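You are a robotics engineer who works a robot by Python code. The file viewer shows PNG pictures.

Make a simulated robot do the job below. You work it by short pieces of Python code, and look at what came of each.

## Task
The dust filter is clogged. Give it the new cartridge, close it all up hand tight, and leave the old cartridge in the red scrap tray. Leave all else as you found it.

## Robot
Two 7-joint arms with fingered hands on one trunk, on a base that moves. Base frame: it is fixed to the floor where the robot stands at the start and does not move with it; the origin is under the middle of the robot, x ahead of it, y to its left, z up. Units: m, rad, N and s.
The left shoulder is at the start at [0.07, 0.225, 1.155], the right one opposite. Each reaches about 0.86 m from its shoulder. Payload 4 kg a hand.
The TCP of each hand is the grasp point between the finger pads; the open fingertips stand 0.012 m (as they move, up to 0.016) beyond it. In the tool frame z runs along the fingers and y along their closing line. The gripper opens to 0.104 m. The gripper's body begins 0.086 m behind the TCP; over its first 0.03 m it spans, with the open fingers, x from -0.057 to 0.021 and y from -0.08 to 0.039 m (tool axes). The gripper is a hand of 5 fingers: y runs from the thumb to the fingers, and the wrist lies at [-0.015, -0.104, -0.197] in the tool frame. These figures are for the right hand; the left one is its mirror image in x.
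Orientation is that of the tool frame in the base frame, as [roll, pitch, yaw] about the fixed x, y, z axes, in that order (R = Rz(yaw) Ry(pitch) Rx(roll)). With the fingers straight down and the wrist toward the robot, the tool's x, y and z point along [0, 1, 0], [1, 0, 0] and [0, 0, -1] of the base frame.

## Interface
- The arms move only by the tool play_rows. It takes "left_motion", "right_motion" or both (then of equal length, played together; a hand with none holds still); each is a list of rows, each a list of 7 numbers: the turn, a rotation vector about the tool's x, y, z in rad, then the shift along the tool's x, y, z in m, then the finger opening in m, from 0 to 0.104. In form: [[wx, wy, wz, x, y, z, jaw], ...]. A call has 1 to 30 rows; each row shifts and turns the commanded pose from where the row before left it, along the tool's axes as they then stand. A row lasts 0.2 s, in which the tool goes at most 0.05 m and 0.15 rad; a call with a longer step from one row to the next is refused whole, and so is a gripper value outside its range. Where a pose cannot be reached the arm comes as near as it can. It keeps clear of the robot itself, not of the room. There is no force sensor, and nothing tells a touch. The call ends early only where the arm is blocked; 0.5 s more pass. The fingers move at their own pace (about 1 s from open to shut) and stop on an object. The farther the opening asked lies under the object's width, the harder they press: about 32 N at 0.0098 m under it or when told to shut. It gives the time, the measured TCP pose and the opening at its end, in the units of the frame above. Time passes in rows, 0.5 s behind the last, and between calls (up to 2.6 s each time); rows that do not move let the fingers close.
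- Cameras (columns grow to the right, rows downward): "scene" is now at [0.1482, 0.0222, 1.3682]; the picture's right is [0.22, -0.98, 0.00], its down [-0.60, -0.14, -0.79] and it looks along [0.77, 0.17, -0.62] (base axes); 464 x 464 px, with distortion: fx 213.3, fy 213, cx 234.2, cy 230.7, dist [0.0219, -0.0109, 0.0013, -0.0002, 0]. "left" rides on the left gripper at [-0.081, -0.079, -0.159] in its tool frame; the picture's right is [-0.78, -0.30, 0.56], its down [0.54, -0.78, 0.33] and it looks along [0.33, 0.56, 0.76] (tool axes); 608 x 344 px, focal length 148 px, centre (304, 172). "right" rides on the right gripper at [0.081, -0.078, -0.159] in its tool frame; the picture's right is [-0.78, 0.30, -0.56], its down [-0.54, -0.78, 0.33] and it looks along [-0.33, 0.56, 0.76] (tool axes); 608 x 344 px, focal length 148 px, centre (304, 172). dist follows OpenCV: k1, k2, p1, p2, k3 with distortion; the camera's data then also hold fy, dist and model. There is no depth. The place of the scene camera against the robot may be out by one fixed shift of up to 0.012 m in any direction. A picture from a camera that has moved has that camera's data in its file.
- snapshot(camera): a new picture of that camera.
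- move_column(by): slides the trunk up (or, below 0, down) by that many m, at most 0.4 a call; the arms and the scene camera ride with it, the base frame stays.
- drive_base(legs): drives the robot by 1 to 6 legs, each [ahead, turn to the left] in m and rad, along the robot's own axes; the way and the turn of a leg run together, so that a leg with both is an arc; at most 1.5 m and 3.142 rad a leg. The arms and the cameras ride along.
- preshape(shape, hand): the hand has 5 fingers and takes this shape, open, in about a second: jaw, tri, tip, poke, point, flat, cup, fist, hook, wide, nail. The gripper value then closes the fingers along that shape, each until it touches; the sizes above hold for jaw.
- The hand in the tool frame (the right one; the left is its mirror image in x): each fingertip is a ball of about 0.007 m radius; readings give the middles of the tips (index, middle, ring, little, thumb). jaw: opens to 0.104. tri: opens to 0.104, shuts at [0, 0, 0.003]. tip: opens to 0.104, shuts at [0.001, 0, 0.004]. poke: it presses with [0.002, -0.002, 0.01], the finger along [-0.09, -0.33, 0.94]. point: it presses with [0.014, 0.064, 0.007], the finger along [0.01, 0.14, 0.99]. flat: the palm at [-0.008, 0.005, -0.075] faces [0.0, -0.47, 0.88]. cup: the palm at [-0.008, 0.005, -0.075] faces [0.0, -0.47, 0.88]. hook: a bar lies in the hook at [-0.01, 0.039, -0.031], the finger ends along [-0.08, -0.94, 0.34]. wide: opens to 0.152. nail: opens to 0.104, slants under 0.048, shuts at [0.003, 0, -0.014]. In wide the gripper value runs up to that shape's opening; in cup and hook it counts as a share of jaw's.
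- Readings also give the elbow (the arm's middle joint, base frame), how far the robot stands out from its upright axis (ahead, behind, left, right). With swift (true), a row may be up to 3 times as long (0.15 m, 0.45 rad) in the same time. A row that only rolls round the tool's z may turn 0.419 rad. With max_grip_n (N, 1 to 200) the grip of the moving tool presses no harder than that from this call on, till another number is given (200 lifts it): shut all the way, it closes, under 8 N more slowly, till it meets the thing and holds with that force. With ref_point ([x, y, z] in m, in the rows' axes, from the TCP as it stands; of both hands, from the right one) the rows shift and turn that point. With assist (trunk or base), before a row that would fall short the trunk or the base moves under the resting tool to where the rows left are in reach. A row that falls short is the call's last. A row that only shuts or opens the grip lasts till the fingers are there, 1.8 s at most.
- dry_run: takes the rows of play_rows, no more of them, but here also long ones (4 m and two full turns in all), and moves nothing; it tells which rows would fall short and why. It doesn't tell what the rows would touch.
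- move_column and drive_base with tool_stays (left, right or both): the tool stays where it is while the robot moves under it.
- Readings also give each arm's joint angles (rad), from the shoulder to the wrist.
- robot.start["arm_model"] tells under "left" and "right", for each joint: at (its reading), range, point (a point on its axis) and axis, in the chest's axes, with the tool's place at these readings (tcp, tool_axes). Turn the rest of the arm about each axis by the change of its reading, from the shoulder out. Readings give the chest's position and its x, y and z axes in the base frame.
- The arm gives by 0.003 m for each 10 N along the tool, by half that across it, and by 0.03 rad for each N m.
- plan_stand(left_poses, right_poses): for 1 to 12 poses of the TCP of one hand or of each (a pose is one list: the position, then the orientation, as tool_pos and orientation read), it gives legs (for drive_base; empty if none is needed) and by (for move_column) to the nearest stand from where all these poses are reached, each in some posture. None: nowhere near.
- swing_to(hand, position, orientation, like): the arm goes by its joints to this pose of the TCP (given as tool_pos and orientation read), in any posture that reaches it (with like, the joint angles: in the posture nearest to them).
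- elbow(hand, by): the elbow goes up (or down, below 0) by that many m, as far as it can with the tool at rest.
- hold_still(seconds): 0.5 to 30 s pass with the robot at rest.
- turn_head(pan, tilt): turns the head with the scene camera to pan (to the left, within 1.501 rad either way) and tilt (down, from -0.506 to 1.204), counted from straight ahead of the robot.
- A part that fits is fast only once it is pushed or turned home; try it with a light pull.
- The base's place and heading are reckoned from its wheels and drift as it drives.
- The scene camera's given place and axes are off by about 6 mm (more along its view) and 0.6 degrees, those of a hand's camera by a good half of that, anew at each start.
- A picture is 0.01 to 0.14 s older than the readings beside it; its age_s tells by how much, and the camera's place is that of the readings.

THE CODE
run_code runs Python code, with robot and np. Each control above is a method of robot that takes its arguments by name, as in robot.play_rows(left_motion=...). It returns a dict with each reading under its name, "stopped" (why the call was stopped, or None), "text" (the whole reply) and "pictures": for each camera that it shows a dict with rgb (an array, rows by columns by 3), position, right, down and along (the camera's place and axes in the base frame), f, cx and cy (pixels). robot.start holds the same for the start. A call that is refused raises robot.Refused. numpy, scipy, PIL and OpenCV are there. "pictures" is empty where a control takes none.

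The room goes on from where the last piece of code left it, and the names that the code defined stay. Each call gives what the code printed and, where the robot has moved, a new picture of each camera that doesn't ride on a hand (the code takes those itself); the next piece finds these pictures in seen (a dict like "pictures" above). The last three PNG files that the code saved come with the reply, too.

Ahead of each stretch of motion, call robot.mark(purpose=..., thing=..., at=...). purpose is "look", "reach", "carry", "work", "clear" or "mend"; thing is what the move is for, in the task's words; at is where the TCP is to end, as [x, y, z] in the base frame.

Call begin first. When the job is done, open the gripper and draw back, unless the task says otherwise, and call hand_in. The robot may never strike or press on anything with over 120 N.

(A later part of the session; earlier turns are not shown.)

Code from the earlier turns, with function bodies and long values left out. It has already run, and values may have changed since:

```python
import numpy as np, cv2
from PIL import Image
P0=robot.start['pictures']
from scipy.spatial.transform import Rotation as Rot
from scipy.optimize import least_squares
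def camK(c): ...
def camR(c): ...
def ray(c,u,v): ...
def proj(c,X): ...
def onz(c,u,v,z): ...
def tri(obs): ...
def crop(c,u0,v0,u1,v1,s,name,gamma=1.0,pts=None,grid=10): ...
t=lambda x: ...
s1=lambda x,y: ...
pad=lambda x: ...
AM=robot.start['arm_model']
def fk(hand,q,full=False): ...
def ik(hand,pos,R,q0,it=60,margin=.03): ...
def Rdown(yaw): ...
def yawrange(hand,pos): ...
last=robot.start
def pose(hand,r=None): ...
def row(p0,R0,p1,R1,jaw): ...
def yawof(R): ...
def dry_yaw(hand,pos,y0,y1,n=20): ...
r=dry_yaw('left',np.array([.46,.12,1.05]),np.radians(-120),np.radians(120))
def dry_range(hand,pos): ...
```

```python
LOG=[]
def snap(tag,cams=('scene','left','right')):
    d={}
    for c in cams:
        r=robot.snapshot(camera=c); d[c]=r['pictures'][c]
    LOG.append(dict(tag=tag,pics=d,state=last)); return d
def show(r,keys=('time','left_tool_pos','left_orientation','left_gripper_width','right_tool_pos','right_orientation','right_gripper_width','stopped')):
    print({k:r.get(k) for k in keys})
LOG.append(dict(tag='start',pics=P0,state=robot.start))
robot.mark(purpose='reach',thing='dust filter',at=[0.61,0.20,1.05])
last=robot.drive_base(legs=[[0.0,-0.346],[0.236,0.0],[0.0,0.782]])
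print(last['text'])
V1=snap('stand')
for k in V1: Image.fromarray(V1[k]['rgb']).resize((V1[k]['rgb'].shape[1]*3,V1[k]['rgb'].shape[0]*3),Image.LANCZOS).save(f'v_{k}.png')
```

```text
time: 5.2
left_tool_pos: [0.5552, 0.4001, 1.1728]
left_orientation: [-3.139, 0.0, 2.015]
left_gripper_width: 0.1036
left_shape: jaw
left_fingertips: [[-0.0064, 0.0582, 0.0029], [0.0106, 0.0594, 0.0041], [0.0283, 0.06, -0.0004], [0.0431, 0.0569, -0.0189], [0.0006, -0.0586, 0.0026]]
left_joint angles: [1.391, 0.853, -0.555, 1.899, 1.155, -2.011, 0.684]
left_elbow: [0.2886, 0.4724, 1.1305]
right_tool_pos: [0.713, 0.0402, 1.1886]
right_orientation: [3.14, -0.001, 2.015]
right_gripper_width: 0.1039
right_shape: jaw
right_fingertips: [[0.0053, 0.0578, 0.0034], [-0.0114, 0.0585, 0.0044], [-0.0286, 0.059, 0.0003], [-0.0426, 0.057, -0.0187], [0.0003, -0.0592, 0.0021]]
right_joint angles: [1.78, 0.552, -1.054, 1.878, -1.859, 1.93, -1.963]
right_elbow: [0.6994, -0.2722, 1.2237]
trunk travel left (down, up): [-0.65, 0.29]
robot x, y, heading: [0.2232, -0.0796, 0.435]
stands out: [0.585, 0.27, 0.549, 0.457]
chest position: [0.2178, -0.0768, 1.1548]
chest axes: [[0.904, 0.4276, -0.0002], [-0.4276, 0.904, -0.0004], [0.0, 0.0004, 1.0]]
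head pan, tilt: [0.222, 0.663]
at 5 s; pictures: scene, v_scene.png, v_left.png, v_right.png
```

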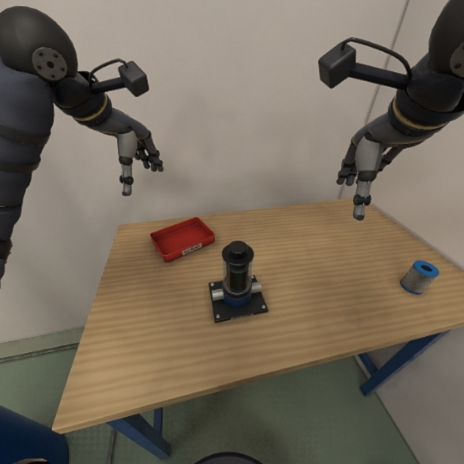

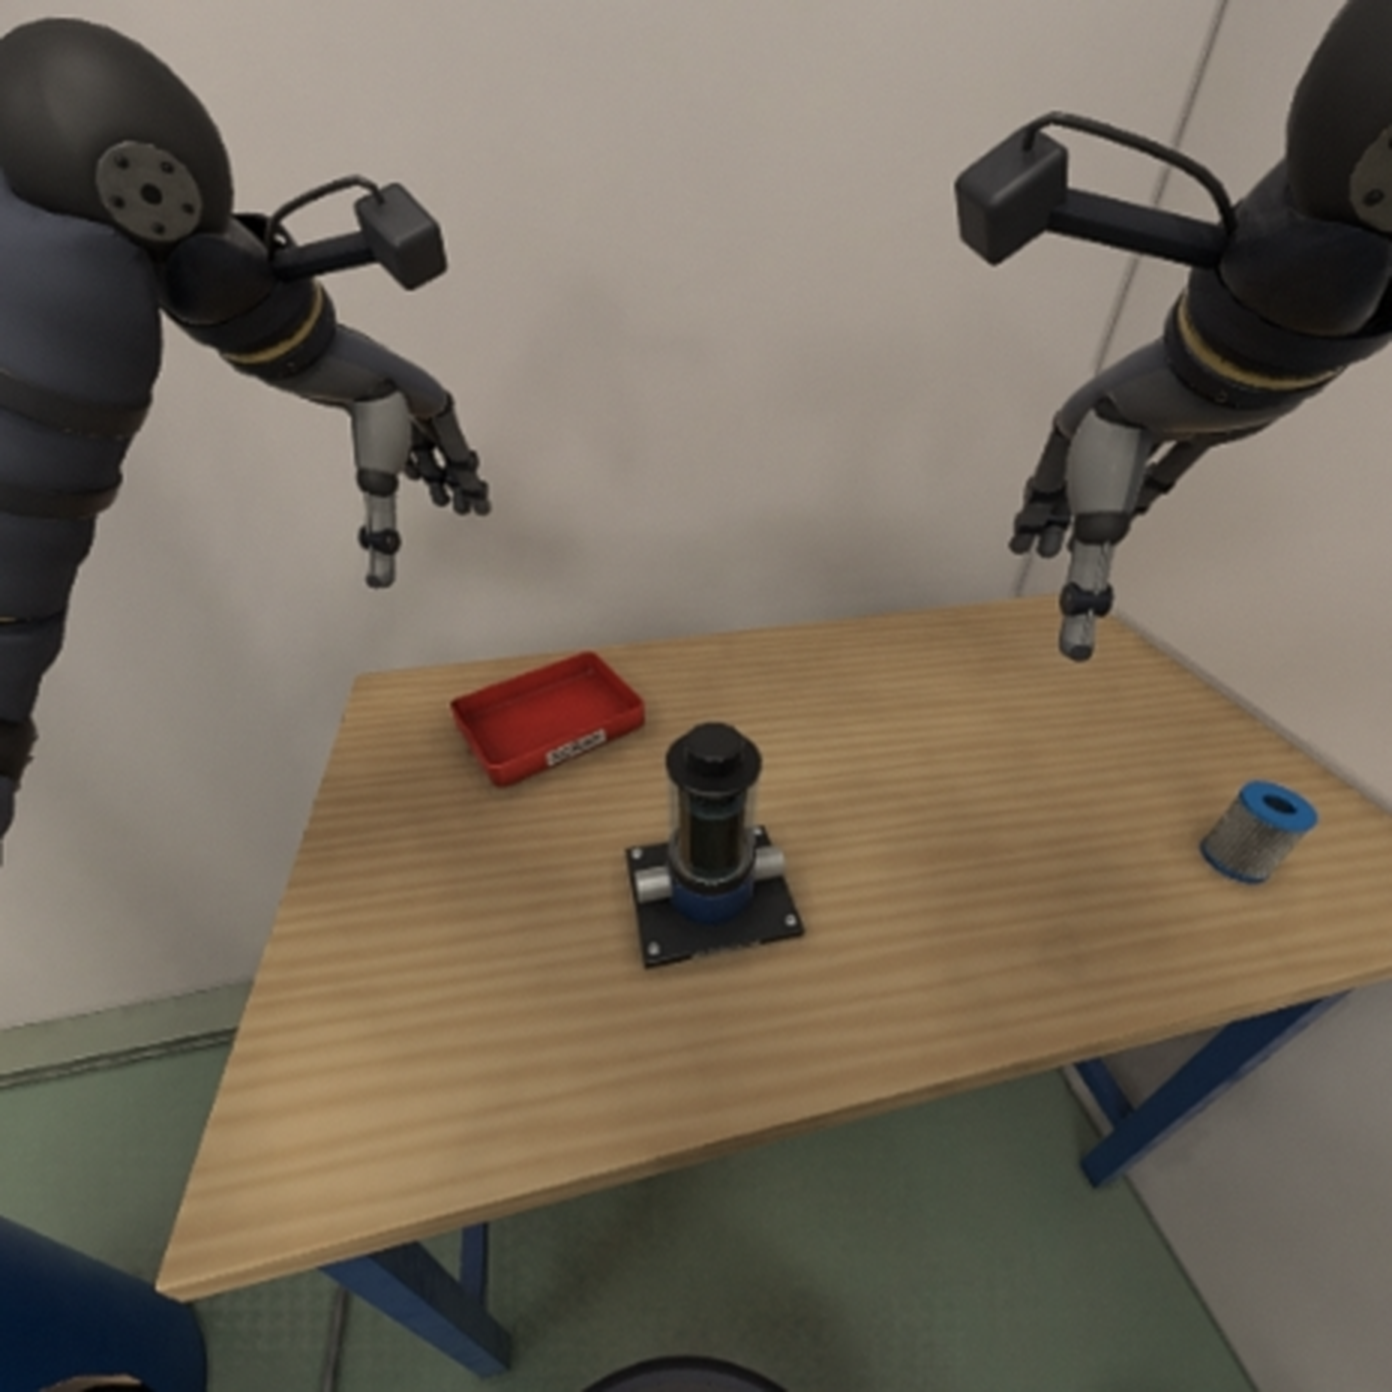

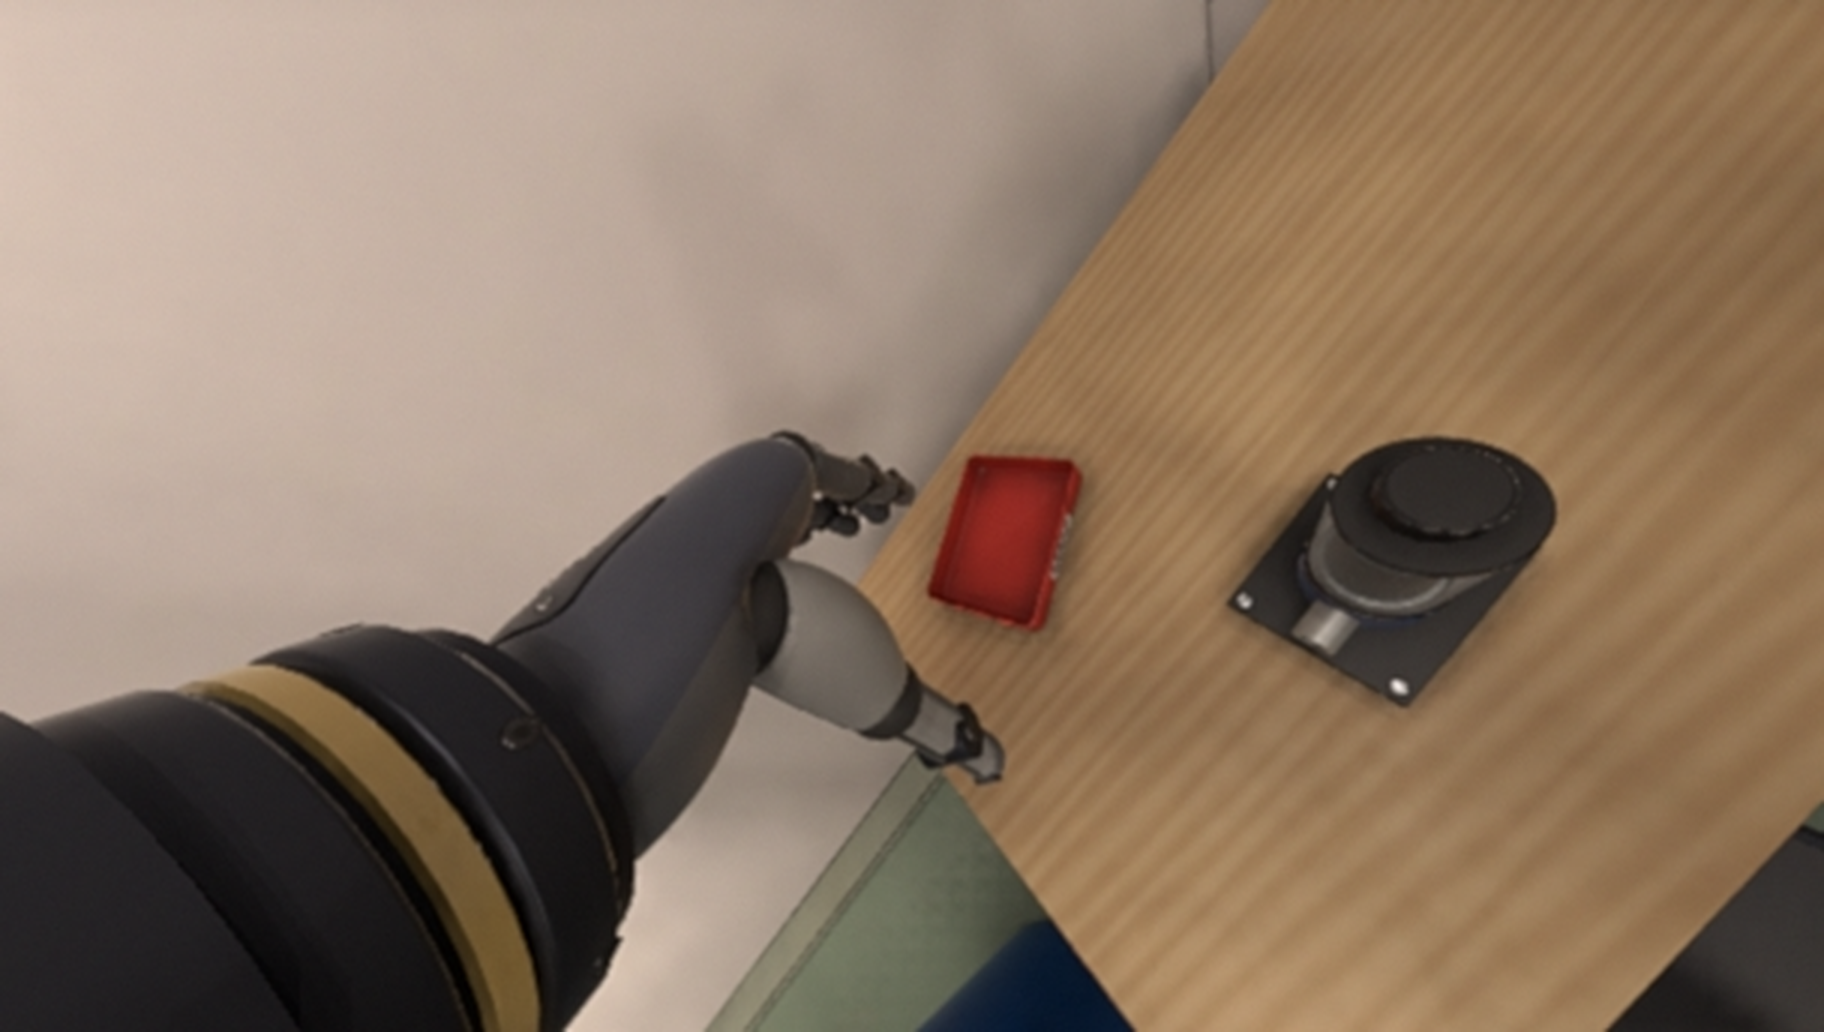

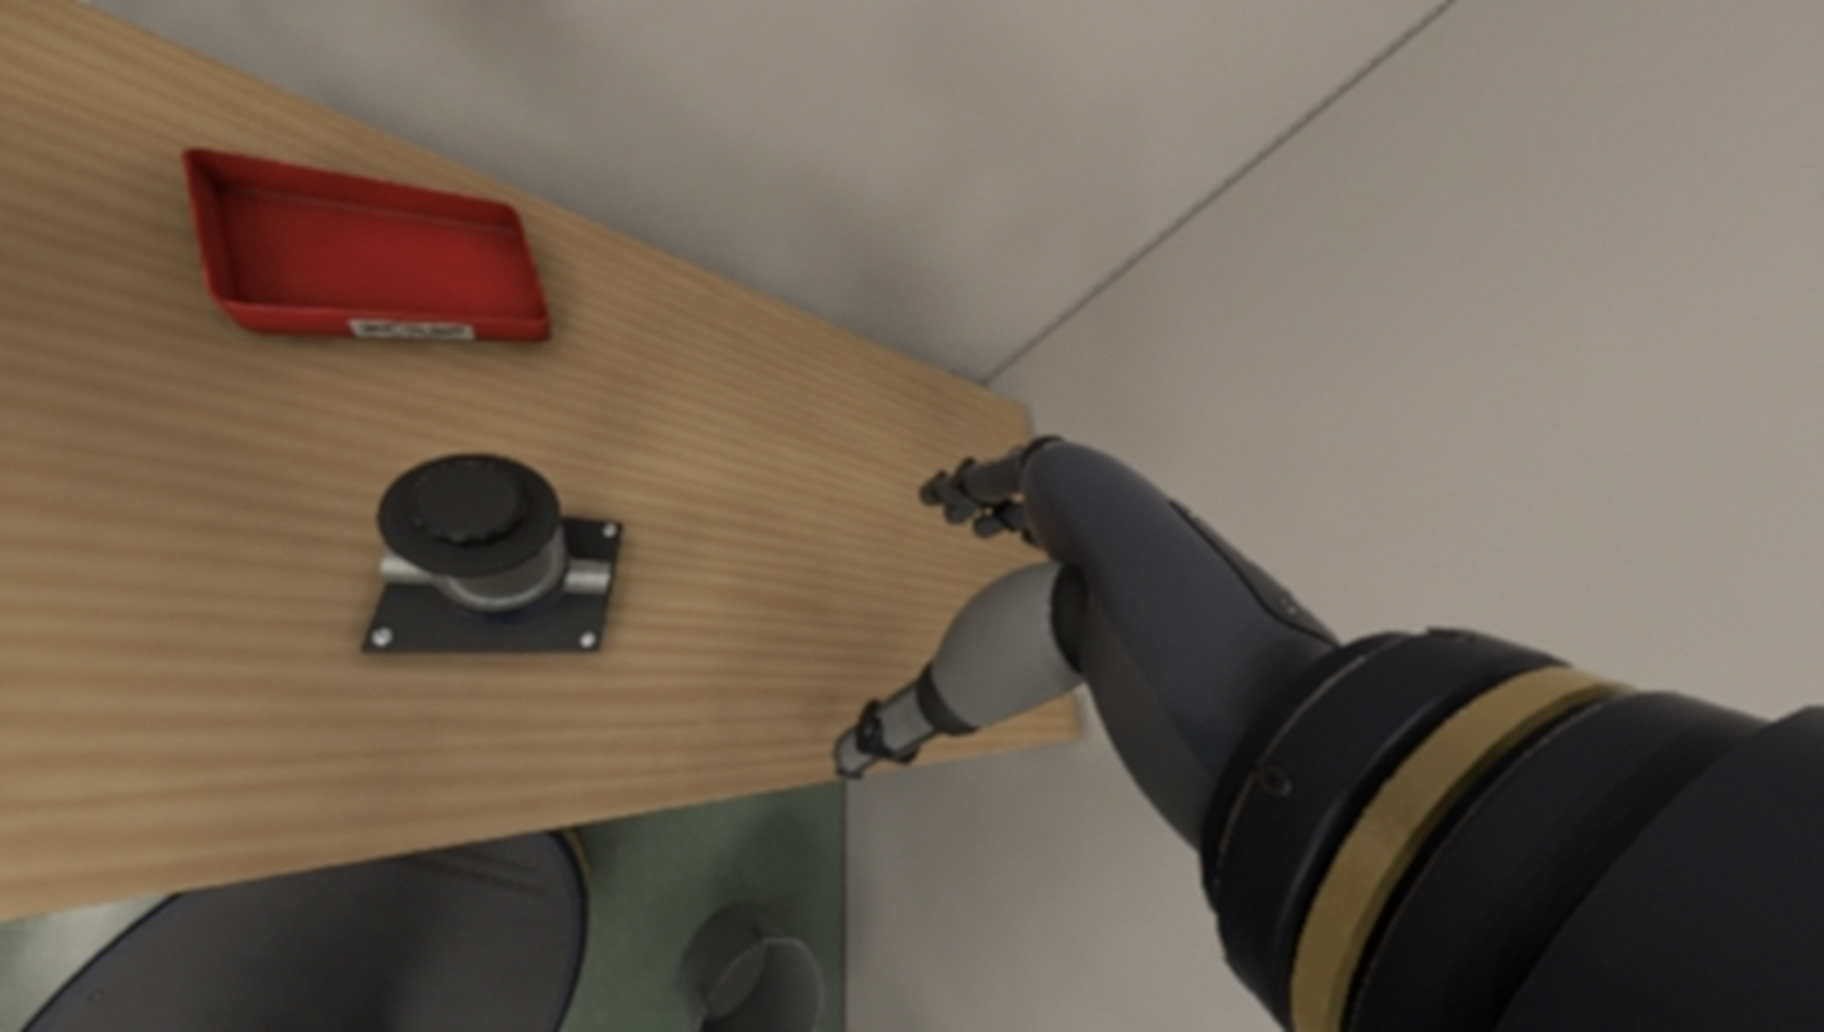

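```python
def gray(c): return c['rgb'].astype(np.float32).mean(2)
def blob(c,u,v,r=3.2):
    g=gray(c)
    for _ in range(5):
        u0,v0=int(round(u)),int(round(v));R=int(r)+2
        yy,xx=np.mgrid[v0-R:v0+R+1,u0-R:u0+R+1];p=g[v0-R:v0+R+1,u0-R:u0+R+1]
        m=(xx-u)**2+(yy-v)**2<=r*r
        lo=np.percentile(p[m],15);hi=p[m].max()
        w=np.clip(p-(lo+.4*(hi-lo)),0,None)*m
        u,v=(w*xx).sum()/w.sum(),(w*yy).sum()/w.sum()
    return u,v
OBS=[] # (log index, cam, name, u, v, sigma)
def addb(i,cam,name,u,v,r=2.6):
    uu,vv=blob(LOG[i]['pics'][cam],u,v,r);OBS.append((i,cam,name,uu,vv,.3));print(i,cam,name,np.round([uu-u,vv-v],1))
addb(0,'scene','nl',*s1(373,823),2.2);addb(0,'scene','nr',*s1(654,668),1.8);addb(0,'scene','fl',*s1(234,660),1.8)
addb(0,'left','nl',t(1162),t(586));addb(0,'left','nr',t(1181),t(467));addb(0,'left','fl',t(1056),t(568),2.2)
addb(0,'right','nl',t(410),t(439));addb(0,'right','nr',t(586),t(423));addb(0,'right','fl',t(375),t(331),2.3);addb(0,'right','fr',t(553),t(333),2)
addb(1,'scene','nl',t(654),t(948),2.2);addb(1,'scene','nr',t(790),t(919),2.2);addb(1,'scene','fl',t(637),t(853),2);addb(1,'scene','fr',t(758),t(831),1.5)
addb(1,'left','nl',t(1399),t(686),3.2);addb(1,'left','fl',t(1244),t(600),2.8)
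addb(1,'right','nl',t(381),t(636),3.2);addb(1,'right','nr',t(588),t(639),2.8);addb(1,'right','fr',t(609),t(530),2.6)
a=crop(V1['scene'],200,232,275,328,9,None,gamma=.55)
b=crop(V1['right'],115,140,215,225,8,None,gamma=.55)
Image.fromarray(np.hstack([a,np.pad(b,((0,a.shape[0]-b.shape[0]),(0,0),(0,0)))])).save('a.png')
crop(V1['left'],400,135,530,245,9,'b.png',gamma=.55)
crop(V1['scene'],390,250,450,305,14,'c.png',gamma=.8)
print(robot.snapshot(camera='scene')['text'][:0])
```

```text
0 scene nl [-0.1 -0.1]
0 scene nr [0.2 0.2]
0 scene fl [ 0.1 -0. ]
0 left nl [0.1 0.2]
0 left nr [-0.1  0.1]
0 left fl [-0.2  0. ]
0 right nl [0.1 0.6]
0 right nr [-0.1 -0.1]
0 right fl [-0.3  0.1]
0 right fr [-0.4 -0.5]
1 scene nl [-0.2  0.5]
1 scene nr [0.3 0.5]
1 scene fl [-0.3  0.1]
1 scene fr [-0.4  0. ]
1 left nl [-0.3  0.1]
1 left fl [0.1 0.4]
1 right nl [0.  0.8]
1 right nr [-0.4  0.3]
1 right fr [0.2 0. ]
at 5 s; pictures: a.png, b.png, c.png
```

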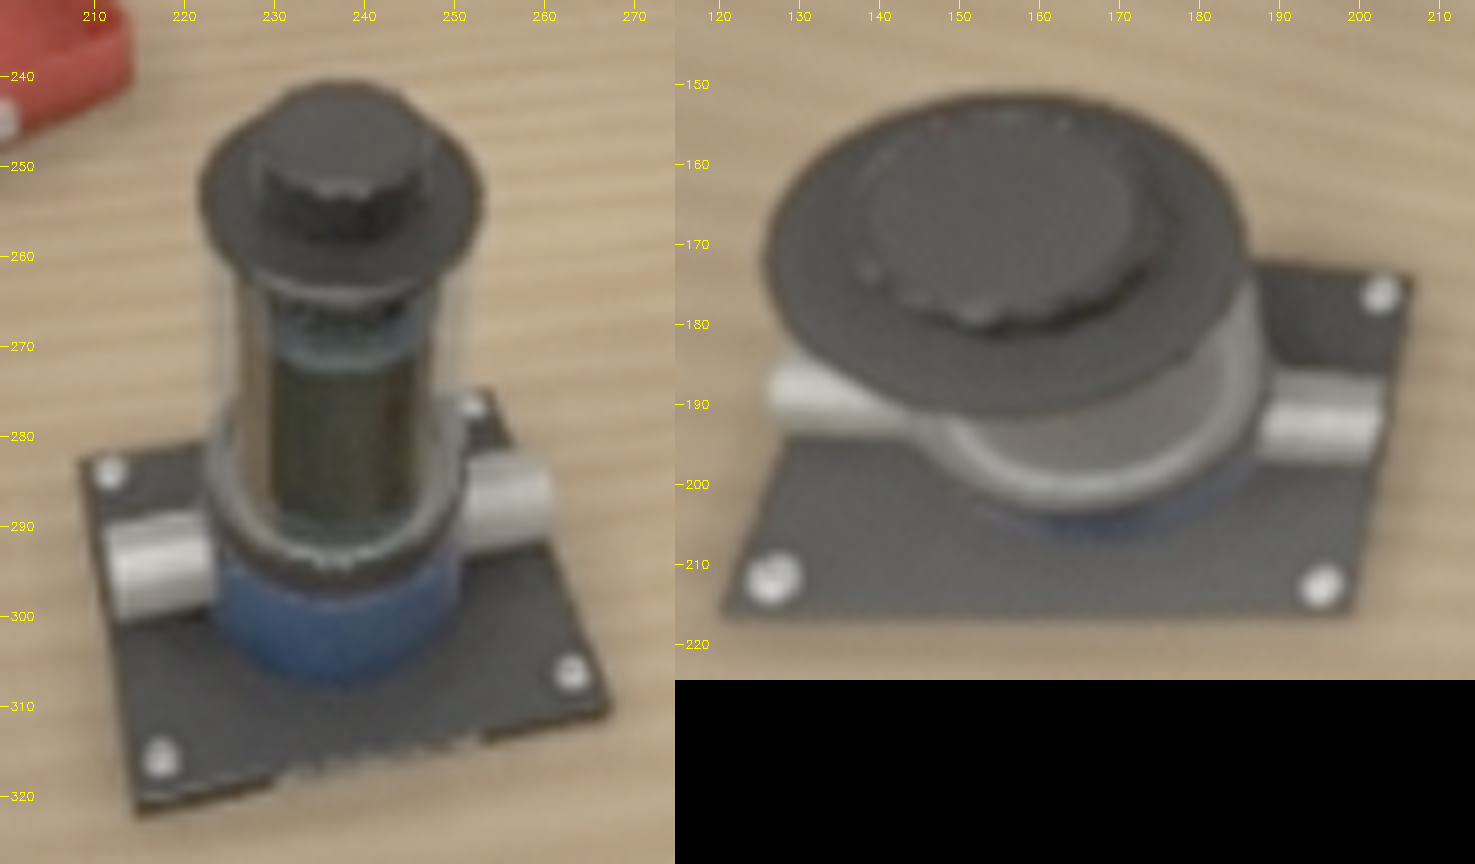

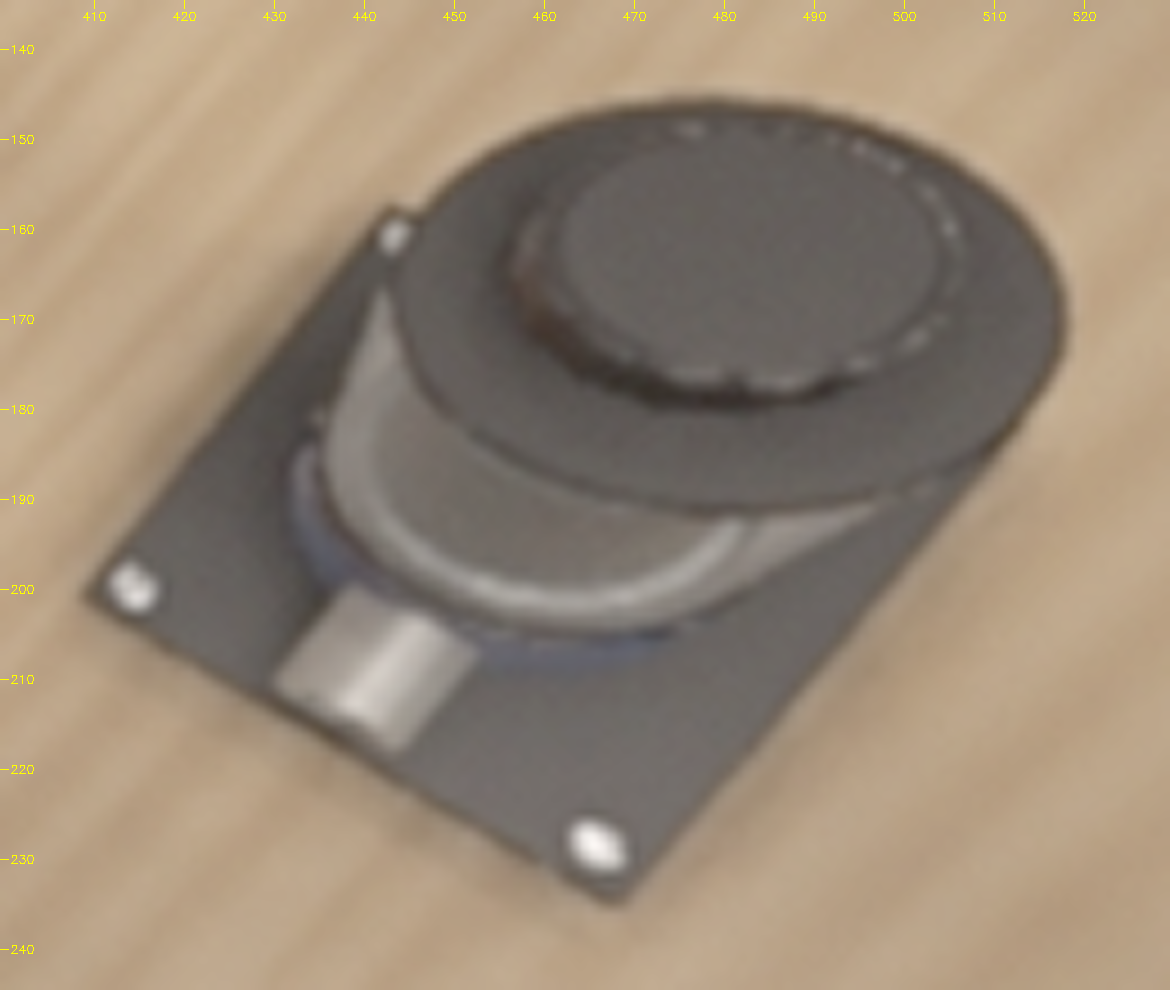

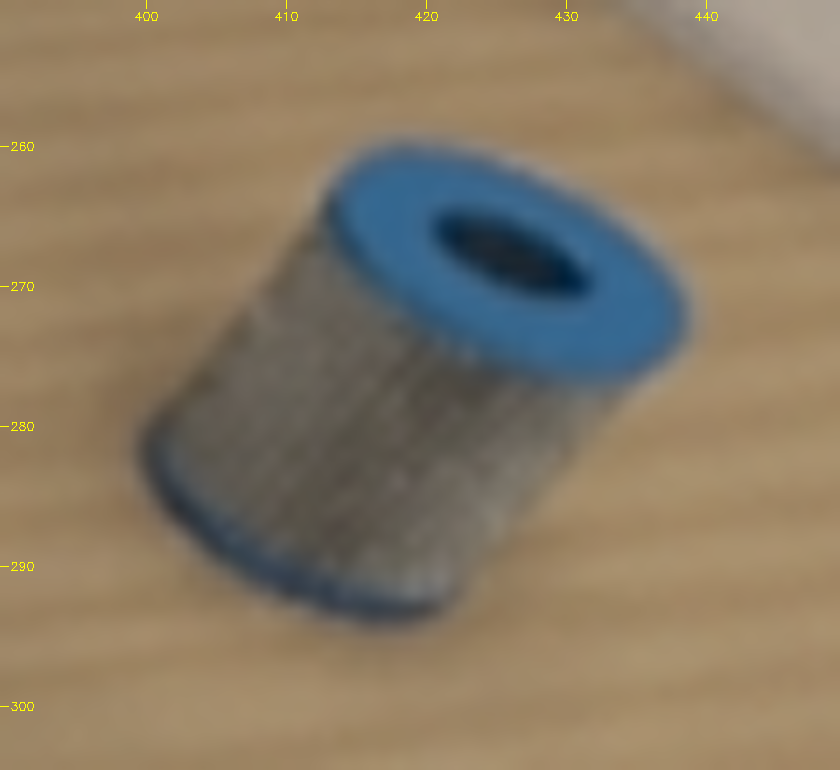

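```python
from scipy.ndimage import map_coordinates, gaussian_filter
PAR={}  # name: (value array, prior mean, prior sigma)
def setp(n,v,sig=None,mean=None):
    v=np.atleast_1d(np.array(v,float));PAR[n]=[v,v.copy() if mean is None else np.array(mean,float),None if sig is None else np.broadcast_to(np.array(sig,float),v.shape).copy()]
setp('cam_scene',np.zeros(6),[.008]*3+[.007,.007,.009])
for h in('left','right'): setp('cam_'+h,np.zeros(6),[.005]*3+[.002,.002,.003])
setp('base0',np.zeros(3),[.004,.003,.003])
setp('plate',[.612,.202,.889,-.70,.057,.048],[.1,.1,.1,.5,.1,.1])
setp('lid',[1.04,.034],.05);setp('knob',[1.058,.02],.05)
setp('table',[.2147,.2937,.88,-.69,1.04,.59],.3)
setp('cart',[.92,-.15,.96,.024],.1)
def val(): return {k:v[0] for k,v in PAR.items()}
def fixcam(c,name,P=None,i=None):
    P=P or val();d=P['cam_'+name];R=camR(c);pos=np.array(c['position'])+R.T@d[3:]
    R=Rot.from_rotvec(d[:3]).as_matrix()@R
    if i==0:
        b=P['base0'];Rz=Rot.from_rotvec([0,0,b[0]]).as_matrix();pos=Rz@pos+[b[1],b[2],0];R=R@Rz.T
    k=f'n_{i}_{name}'
    if k in P: pos=pos+P[k][3:];R=R@Rot.from_rotvec(P[k][:3]).as_matrix().T
    o=dict(c);o.update(position=pos,right=R[0],down=R[1],along=R[2]);return o
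def proj(c,X):
    X=np.atleast_2d(X).astype(float);Xc=(X-np.array(c['position']))@camR(c).T
    x=Xc[:,0]/Xc[:,2];y=Xc[:,1]/Xc[:,2]
    if 'dist' in c:
        k1,k2,p1,p2,k3=c['dist'];r2=x*x+y*y;f=1+k1*r2+k2*r2*r2+k3*r2**3
        x,y=x*f+2*p1*x*y+p2*(r2+2*x*x),y*f+p1*(r2+2*y*y)+2*p2*x*y
    return np.c_[c['f']*x+c['cx'],c.get('fy',c['f'])*y+c['cy']]
def point(P,n):
    if n in('nl','nr','fl','fr'):
        x,y,z,a,hl,hw=P['plate'];e1=np.array([np.cos(a),np.sin(a),0]);e2=np.array([-np.sin(a),np.cos(a),0])
        return np.array([x,y,z])+e1*hl*(1 if n[1]=='r' else -1)+e2*hw*(1 if n[0]=='f' else -1)
    return P[n][:3]
def circ(x,y,z,r,s): return np.c_[x+r*np.cos(s),y+r*np.sin(s),z+0*s]
def curve(P,n,s):
    if n in('lid','knob') or n.startswith('ax_'): return circ(*P['plate'][:2],*P[n],s)
    if n.startswith('t_'):
        x,y,z,a,Lx,W=P['table'];e1=np.array([np.cos(a),np.sin(a),0]);e2=np.array([-np.sin(a),np.cos(a),0]);o=np.array([x,y,z]);s=s[:,None]
        return {'t_near':o+e1*Lx*s,'t_far':o+e2*W+e1*Lx*s,'t_left':o+e2*W*s,'t_right':o+e1*Lx+e2*W*s}[n]
    return circ(*P[n],s)
EDG={}
def edges(i,cam,n,s,rng=3,sig=.5,minc=12,pol=0,store=True,ch=None):
    P=val();c=fixcam(LOG[i]['pics'][cam],cam,P,i);s=np.array(s,float)
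    uv=proj(c,curve(P,n,s));tg=proj(c,curve(P,n,s+1e-3))-uv;tg/=np.linalg.norm(tg,axis=1)[:,None];nr=np.c_[tg[:,1],-tg[:,0]]
    if not n.startswith('t_'):
        cen=proj(c,curve(P,n,np.linspace(0,2*np.pi,12,endpoint=False)).mean(0))[0];nr*=np.sign(((uv-cen)*nr).sum(1))[:,None]
    im=gaussian_filter(c['rgb'].astype(np.float32),(.5,.5,0));H,W=im.shape[:2]
    d=np.arange(-rng,rng+.01,.1);out=[]
    for k in range(len(s)):
        if not(4<uv[k,0]<W-5 and 4<uv[k,1]<H-5):continue
        f=lambda dd:np.array([map_coordinates(im[...,j],[uv[k,1]+dd*nr[k,1],uv[k,0]+dd*nr[k,0]],order=3 if 0 else 1) for j in range(3)])
        g=f(d+.6)-f(d-.6)
        g=(np.array(ch)@g) if ch is not None else (np.linalg.norm(g,axis=0) if pol==0 else pol*g.sum(0)/1.73)
        j=g.argmax()
        if g[j]<minc or j<3 or j>len(d)-4:continue
        w=np.clip(g-.7*g[j],0,None)*(abs(d-d[j])<1.5);dd=(w*d).sum()/w.sum()
        out.append([s[k],*(uv[k]+dd*nr[k]),*nr[k]])
    out=np.array(out)
    if store and len(out): EDG[(i,cam,n)]=(out,sig)
    return out
TIPS=[]
def solve(verbose=True,free=None):
    keys=[k for k in PAR if free is None or k in free];x0=np.concatenate([PAR[k][0] for k in keys])
    def unp(x):
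        P=val();j=0
        for k in keys: n=len(PAR[k][0]);P[k]=x[j:j+n];j+=n
        return P
    def res(x,rep=False):
        P=unp(x);r=[];cc={}
        def C(i,cam):
            if (i,cam) not in cc: cc[i,cam]=fixcam(LOG[i]['pics'][cam],cam,P,i)
            return cc[i,cam]
        for i,cam,n,u,v,sg in OBS:
            e=proj(C(i,cam),point(P,n))[0]-[u,v];r.append(e/sg)
            if rep and np.abs(e).max()>.6:print(i,cam,n,e.round(2))
        for i,cam,X,u,v,sg in TIPS:
            e=proj(C(i,cam),X)[0]-[u,v];r.append(e/sg)
            if rep:print('tip',i,cam,e.round(2))
        for (i,cam,n),(o,sg) in EDG.items():
            e=((proj(C(i,cam),curve(P,n,o[:,0]))-o[:,1:3])*o[:,3:5]).sum(1);r.append(e/sg/max(1,np.sqrt(len(e)/8)))
            if rep:print(i,cam,n,len(e),'mean %.2f rms %.2f'%(e.mean(),np.sqrt((e**2).mean())))
        for k in keys:
            if PAR[k][2] is not None:r.append((P[k]-PAR[k][1])/PAR[k][2])
        return np.concatenate(r)
    s=least_squares(res,x0,loss='soft_l1',f_scale=1.5,x_scale=.01)
    P=unp(s.x)
    for k in keys:PAR[k][0]=P[k].copy()
    sd=np.sqrt(np.diag(np.linalg.pinv(s.jac.T@s.jac)));j=0
    if verbose:res(s.x,True)
    for k in keys:
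        n=len(P[k])
        if not k.startswith('n_'):print(k,P[k],'+-',sd[j:j+n])
        j+=n
def addnoise(i):
    for cam in LOG[i]['pics']: setp(f'n_{i}_{cam}',np.zeros(6),[.001]*3+[.0005]*3)
addnoise(0);addnoise(1)
solve()
def overlay(i,cam,names,box,s,name,gamma=.7,extra=None):
    P=val();c=fixcam(LOG[i]['pics'][cam],cam,P,i);pts=[]
    for n in names: pts+=list(proj(c,curve(P,n,np.linspace(0,1,40) if n.startswith('t_') else np.linspace(0,2*np.pi,36))))
    if extra is not None: pts+=list(proj(c,extra))
    return crop(c,*box,s,name,gamma=gamma,pts=[p for p in pts if np.abs(p).max()<2000],grid=10 if s>4 else 50)
def tipsW(hand,st):
    p,R=pose(hand,st);return p+np.array(st[hand+'_fingertips'])@R.T
tw=np.vstack([tipsW('left',last),tipsW('right',last)])
al=['lid','knob','cart','t_near','t_far','t_left','t_right']
overlay(1,'scene',al,(0,120,464,464),3,'a.png',extra=tw)
overlay(1,'left',al,(250,100,560,300),5,'b.png',extra=tw)
overlay(1,'right',al,(90,100,400,300),5,'c.png',extra=tw)
robot.snapshot(camera='scene');
```

```text
cam_scene [ 0.001  -0.0061 -0.0039  0.0075  0.0057 -0.0013] +- [0.0061 0.0063 0.0053 0.0045 0.0047 0.0042]
cam_left [ 0.0002  0.0026  0.0009 -0.0012 -0.0004  0.001 ] +- [0.0042 0.0047 0.0041 0.002  0.0018 0.0025]
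cam_right [ 0.0026  0.0019  0.0023 -0.0005  0.0005 -0.0009] +- [0.0042 0.0045 0.004  0.0019 0.0018 0.0025]
base0 [0.0007 0.0025 0.0006] +- [0.0028 0.0023 0.002 ]
plate [ 0.6186  0.2018  0.8792 -0.6905  0.0584  0.0491] +- [0.0026 0.0022 0.0071 0.0047 0.0008 0.0007]
lid [1.04  0.034] +- [0.05 0.05]
knob [1.058 0.02 ] +- [0.05 0.05]
table [ 0.2147  0.2937  0.88   -0.69    1.04    0.59  ] +- [0.3 0.3 0.3 0.3 0.3 0.3]
cart [ 0.92  -0.15   0.96   0.024] +- [0.1 0.1 0.1 0.1]
at 5 s; pictures: a.png, b.png, c.png
```

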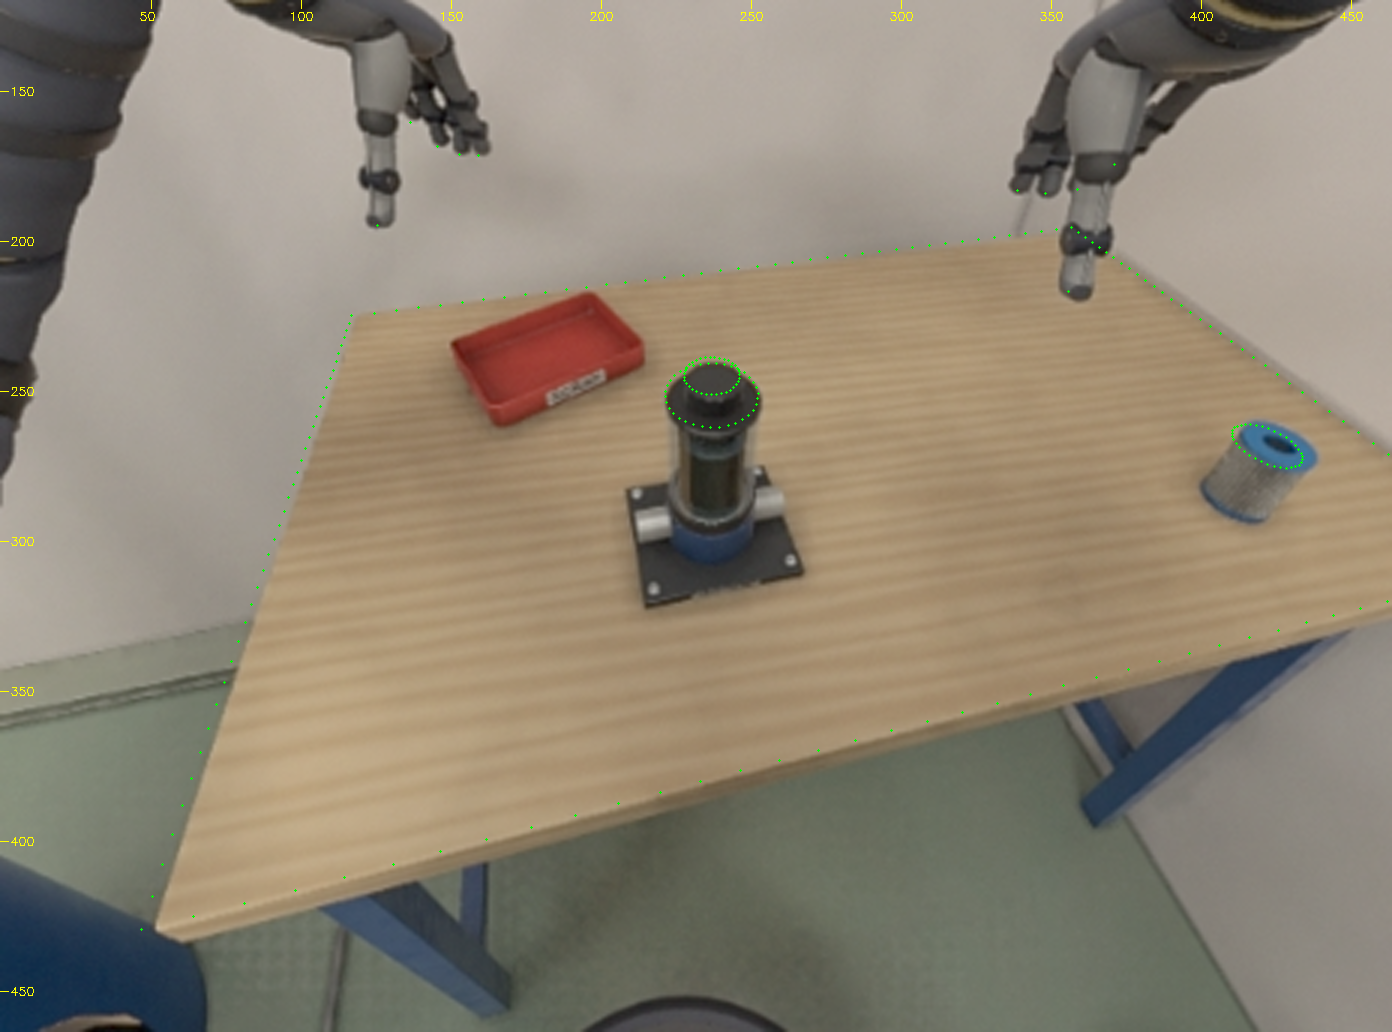

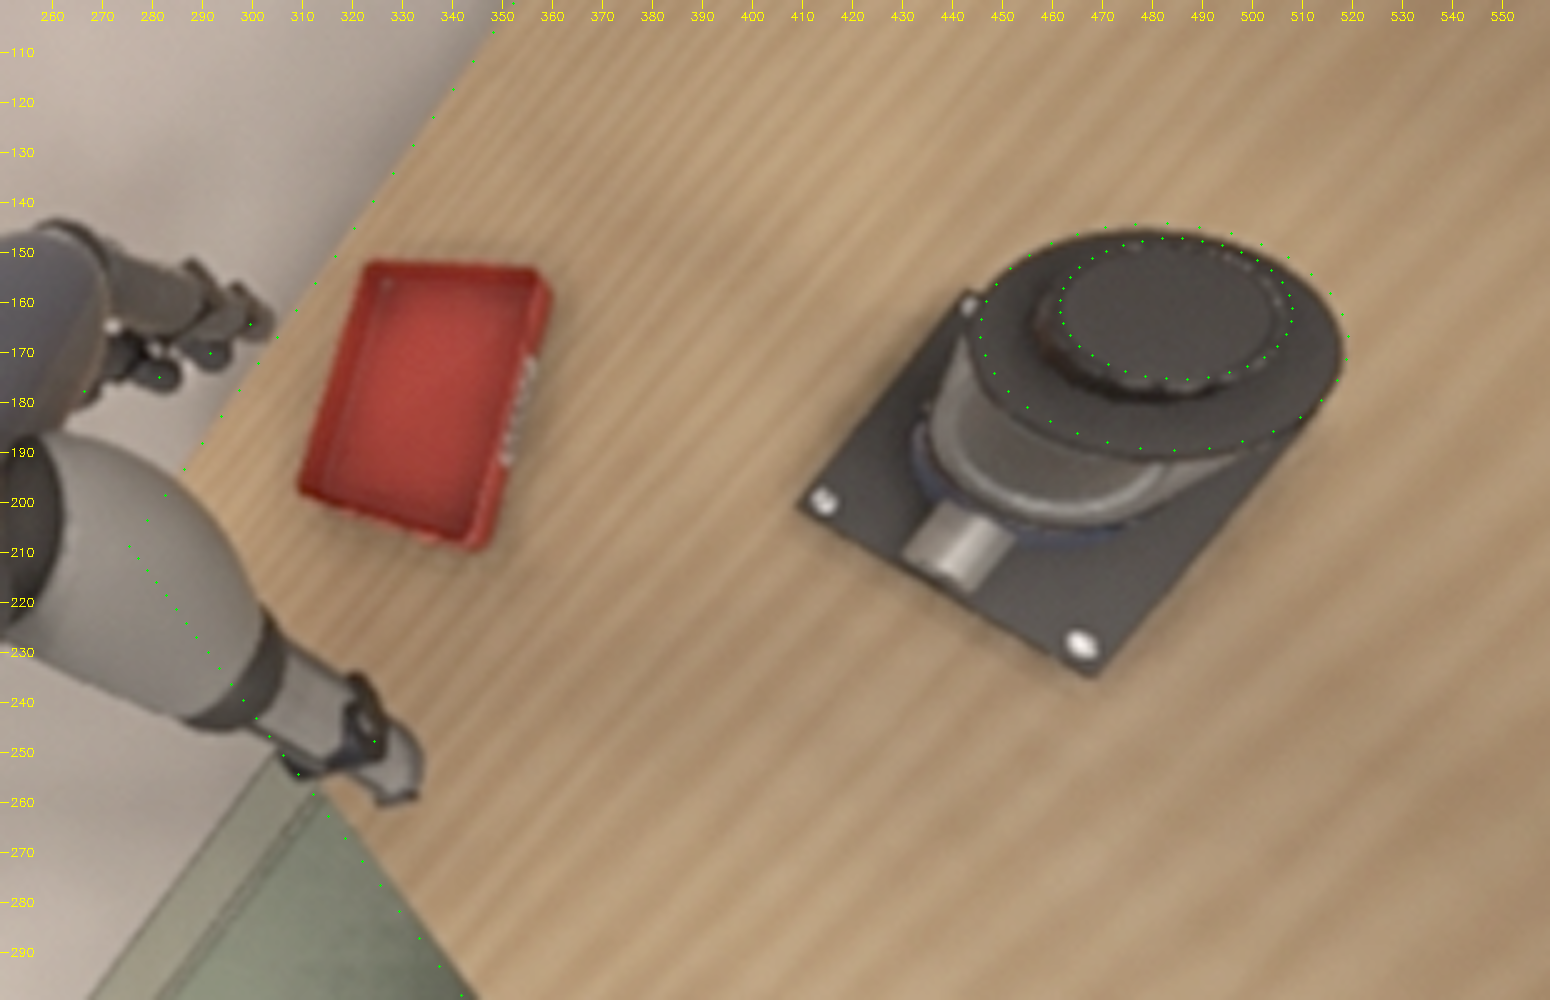

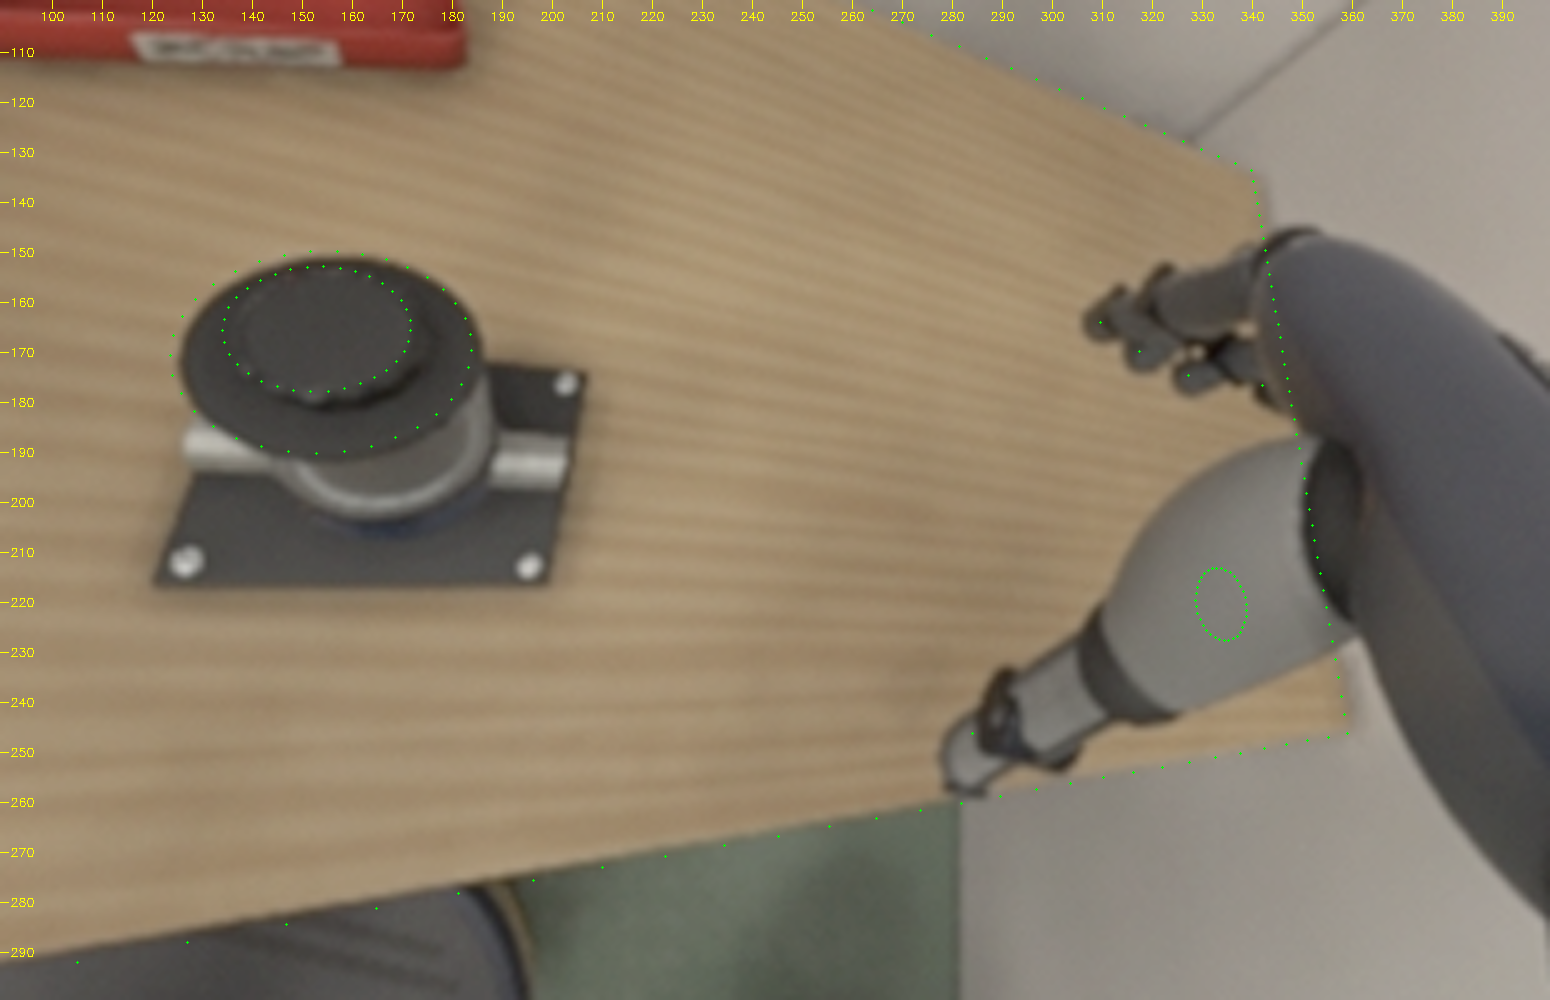

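```python
A=np.linspace(0,2*np.pi,48,endpoint=False)
def iswood_edge(i,cam,n,o,side=4):
    # keep points with wood on exactly one side
    c=LOG[i]['pics'][cam];im=c['rgb'].astype(np.float32);keep=[]
    for s,u,v,nx,ny in o:
        w=[]
        for sg in(-1,1):
            x=int(np.clip(round(u+sg*side*nx),0,im.shape[1]-1));y=int(np.clip(round(v+sg*side*ny),0,im.shape[0]-1));p=im[y,x]
            w.append((p[0]-p[2])/p[0]>.33 and p[1]/p[0]>.65 and p[0]>80)
        keep.append(w[0]!=w[1])
    return o[np.array(keep,bool)]
def add_table(i,cam,rng=5,names=('t_near','t_far','t_left')):
    for n in names:
        if cam=='scene' and n=='t_near':continue
        c=fixcam(LOG[i]['pics'][cam],cam,None,i);s=np.linspace(.02,.98,60)
        X=curve(val(),n,s);s=s[(X-c['position'])@c['along']>.05]
        if len(s)==0: continue
        o=edges(i,cam,n,s,rng=rng,store=False,minc=10)
        if len(o): o=iswood_edge(i,cam,n,o)
        if len(o)>5: EDG[(i,cam,n)]=(o,.5)
        else: EDG.pop((i,cam,n),None)
def add_circle(i,cam,n,rng=3,sig=.4,wood=True,**k):
    o=edges(i,cam,n,A,rng=rng,store=False,**k)
    if len(o) and wood:o=iswood_edge(i,cam,n,o,3)
    if len(o)>5:EDG[(i,cam,n)]=(o,sig)
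PAR['table'][0][:3]=[.219,.288,.872];PAR['lid'][0][0]=1.033;PAR['knob'][0][0]=1.051
PAR['cart'][0][:]=[.93,-.16,.955,.024]
for it in range(2):
    for i in(0,1):
        for cam in('scene','left','right'):
            add_table(i,cam,rng=6 if it==0 else 3)
    for i,cam in((1,'left'),(1,'right')): add_circle(i,cam,'lid',rng=4 if it==0 else 2.5,pol=1)
    for i,cam in((0,'scene'),(0,'left'),(0,'right'),(1,'scene')): add_circle(i,cam,'cart',rng=4 if it==0 else 2,wood=False,ch=[.7,0,-.7])
    solve(it==1)
overlay(1,'scene',al,(100,140,464,330),4,'a.png',extra=tw)
overlay(1,'left',al,(250,100,560,300),5,'b.png',extra=tw)
overlay(0,'right',al,(90,40,400,280),5,'c.png')
robot.snapshot(camera='scene');
```

```text
cam_scene [ 0.0035 -0.0135  0.0011  0.0033  0.0054 -0.0025] +- [0.0022 0.0034 0.0027 0.0023 0.0028 0.0031]
cam_left [ 0.0002  0.006   0.     -0.0005 -0.0011  0.0017] +- [0.0026 0.0028 0.003  0.0017 0.0017 0.0024]
cam_right [-0.0003 -0.0047  0.0052 -0.0006  0.0005 -0.0024] +- [0.0027 0.0022 0.0031 0.0018 0.0017 0.0024]
base0 [0.0003 0.0009 0.0005] +- [0.0015 0.0018 0.0016]
plate [ 0.6208  0.2021  0.8736 -0.69    0.0591  0.0496] +- [0.0021 0.0017 0.0061 0.0045 0.0007 0.0006]
lid [1.0292 0.0362] +- [0.0045 0.0005]
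knob [1.058 0.02 ] +- [0.05 0.05]
table [ 0.2116  0.2969  0.8573 -0.6928  0.8653  0.614 ] +- [0.004  0.0026 0.0064 0.0037 0.1556 0.0072]
cart [ 0.9615 -0.1701  0.9377  0.0281] +- [0.0065 0.0047 0.006  0.0005]
0 right fr [0.43 0.65]
0 scene t_far 51 mean -0.12 rms 0.22
0 scene t_left 59 mean 0.01 rms 0.14
0 left t_near 55 mean -0.07 rms 0.24
0 left t_far 34 mean 0.09 rms 0.67
0 left t_left 51 mean 0.15 rms 0.22
0 right t_near 50 mean 0.33 rms 0.76
0 right t_far 35 mean -0.04 rms 0.24
1 scene t_far 51 mean 0.08 rms 0.24
1 scene t_left 60 mean -0.04 rms 0.16
1 left t_far 55 mean -0.07 rms 0.44
1 left t_left 22 mean -0.08 rms 0.26
1 right t_near 37 mean -0.13 rms 0.20
1 right t_far 31 mean -0.01 rms 0.21
1 left lid 27 mean -0.07 rms 0.28
1 right lid 29 mean 0.05 rms 0.16
0 scene cart 48 mean -0.14 rms 0.40
0 left cart 48 mean -0.09 rms 0.45
0 right cart 48 mean 0.07 rms 0.31
1 scene cart 48 mean -0.20 rms 0.44
1 left t_near 10 mean 0.03 rms 0.09
cam_scene [ 0.0038 -0.0143  0.0015  0.0024  0.0049 -0.0014] +- [0.0019 0.0033 0.0026 0.0022 0.0027 0.0031]
cam_left [-0.0018  0.0067 -0.     -0.0002 -0.0004  0.0018] +- [0.0025 0.0024 0.0029 0.0017 0.0016 0.0024]
cam_right [ 0.0002 -0.0034  0.0057 -0.0001  0.0001 -0.0024] +- [0.0025 0.0022 0.0031 0.0018 0.0016 0.0024]
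base0 [0.0007 0.0012 0.0005] +- [0.0014 0.0018 0.0015]
plate [ 0.6207  0.2024  0.8743 -0.6905  0.0591  0.0496] +- [0.0021 0.0017 0.0061 0.0045 0.0007 0.0006]
lid [1.0291 0.0362] +- [0.0045 0.0005]
knob [1.058 0.02 ] +- [0.05 0.05]
table [ 0.2138  0.297   0.8601 -0.6932  1.0985  0.6114] +- [0.004  0.0026 0.0064 0.0037 0.282  0.0072]
cart [ 0.9598 -0.1687  0.9392  0.0281] +- [0.0061 0.0046 0.0057 0.0005]
at 5 s; pictures: a.png, b.png, c.png
```

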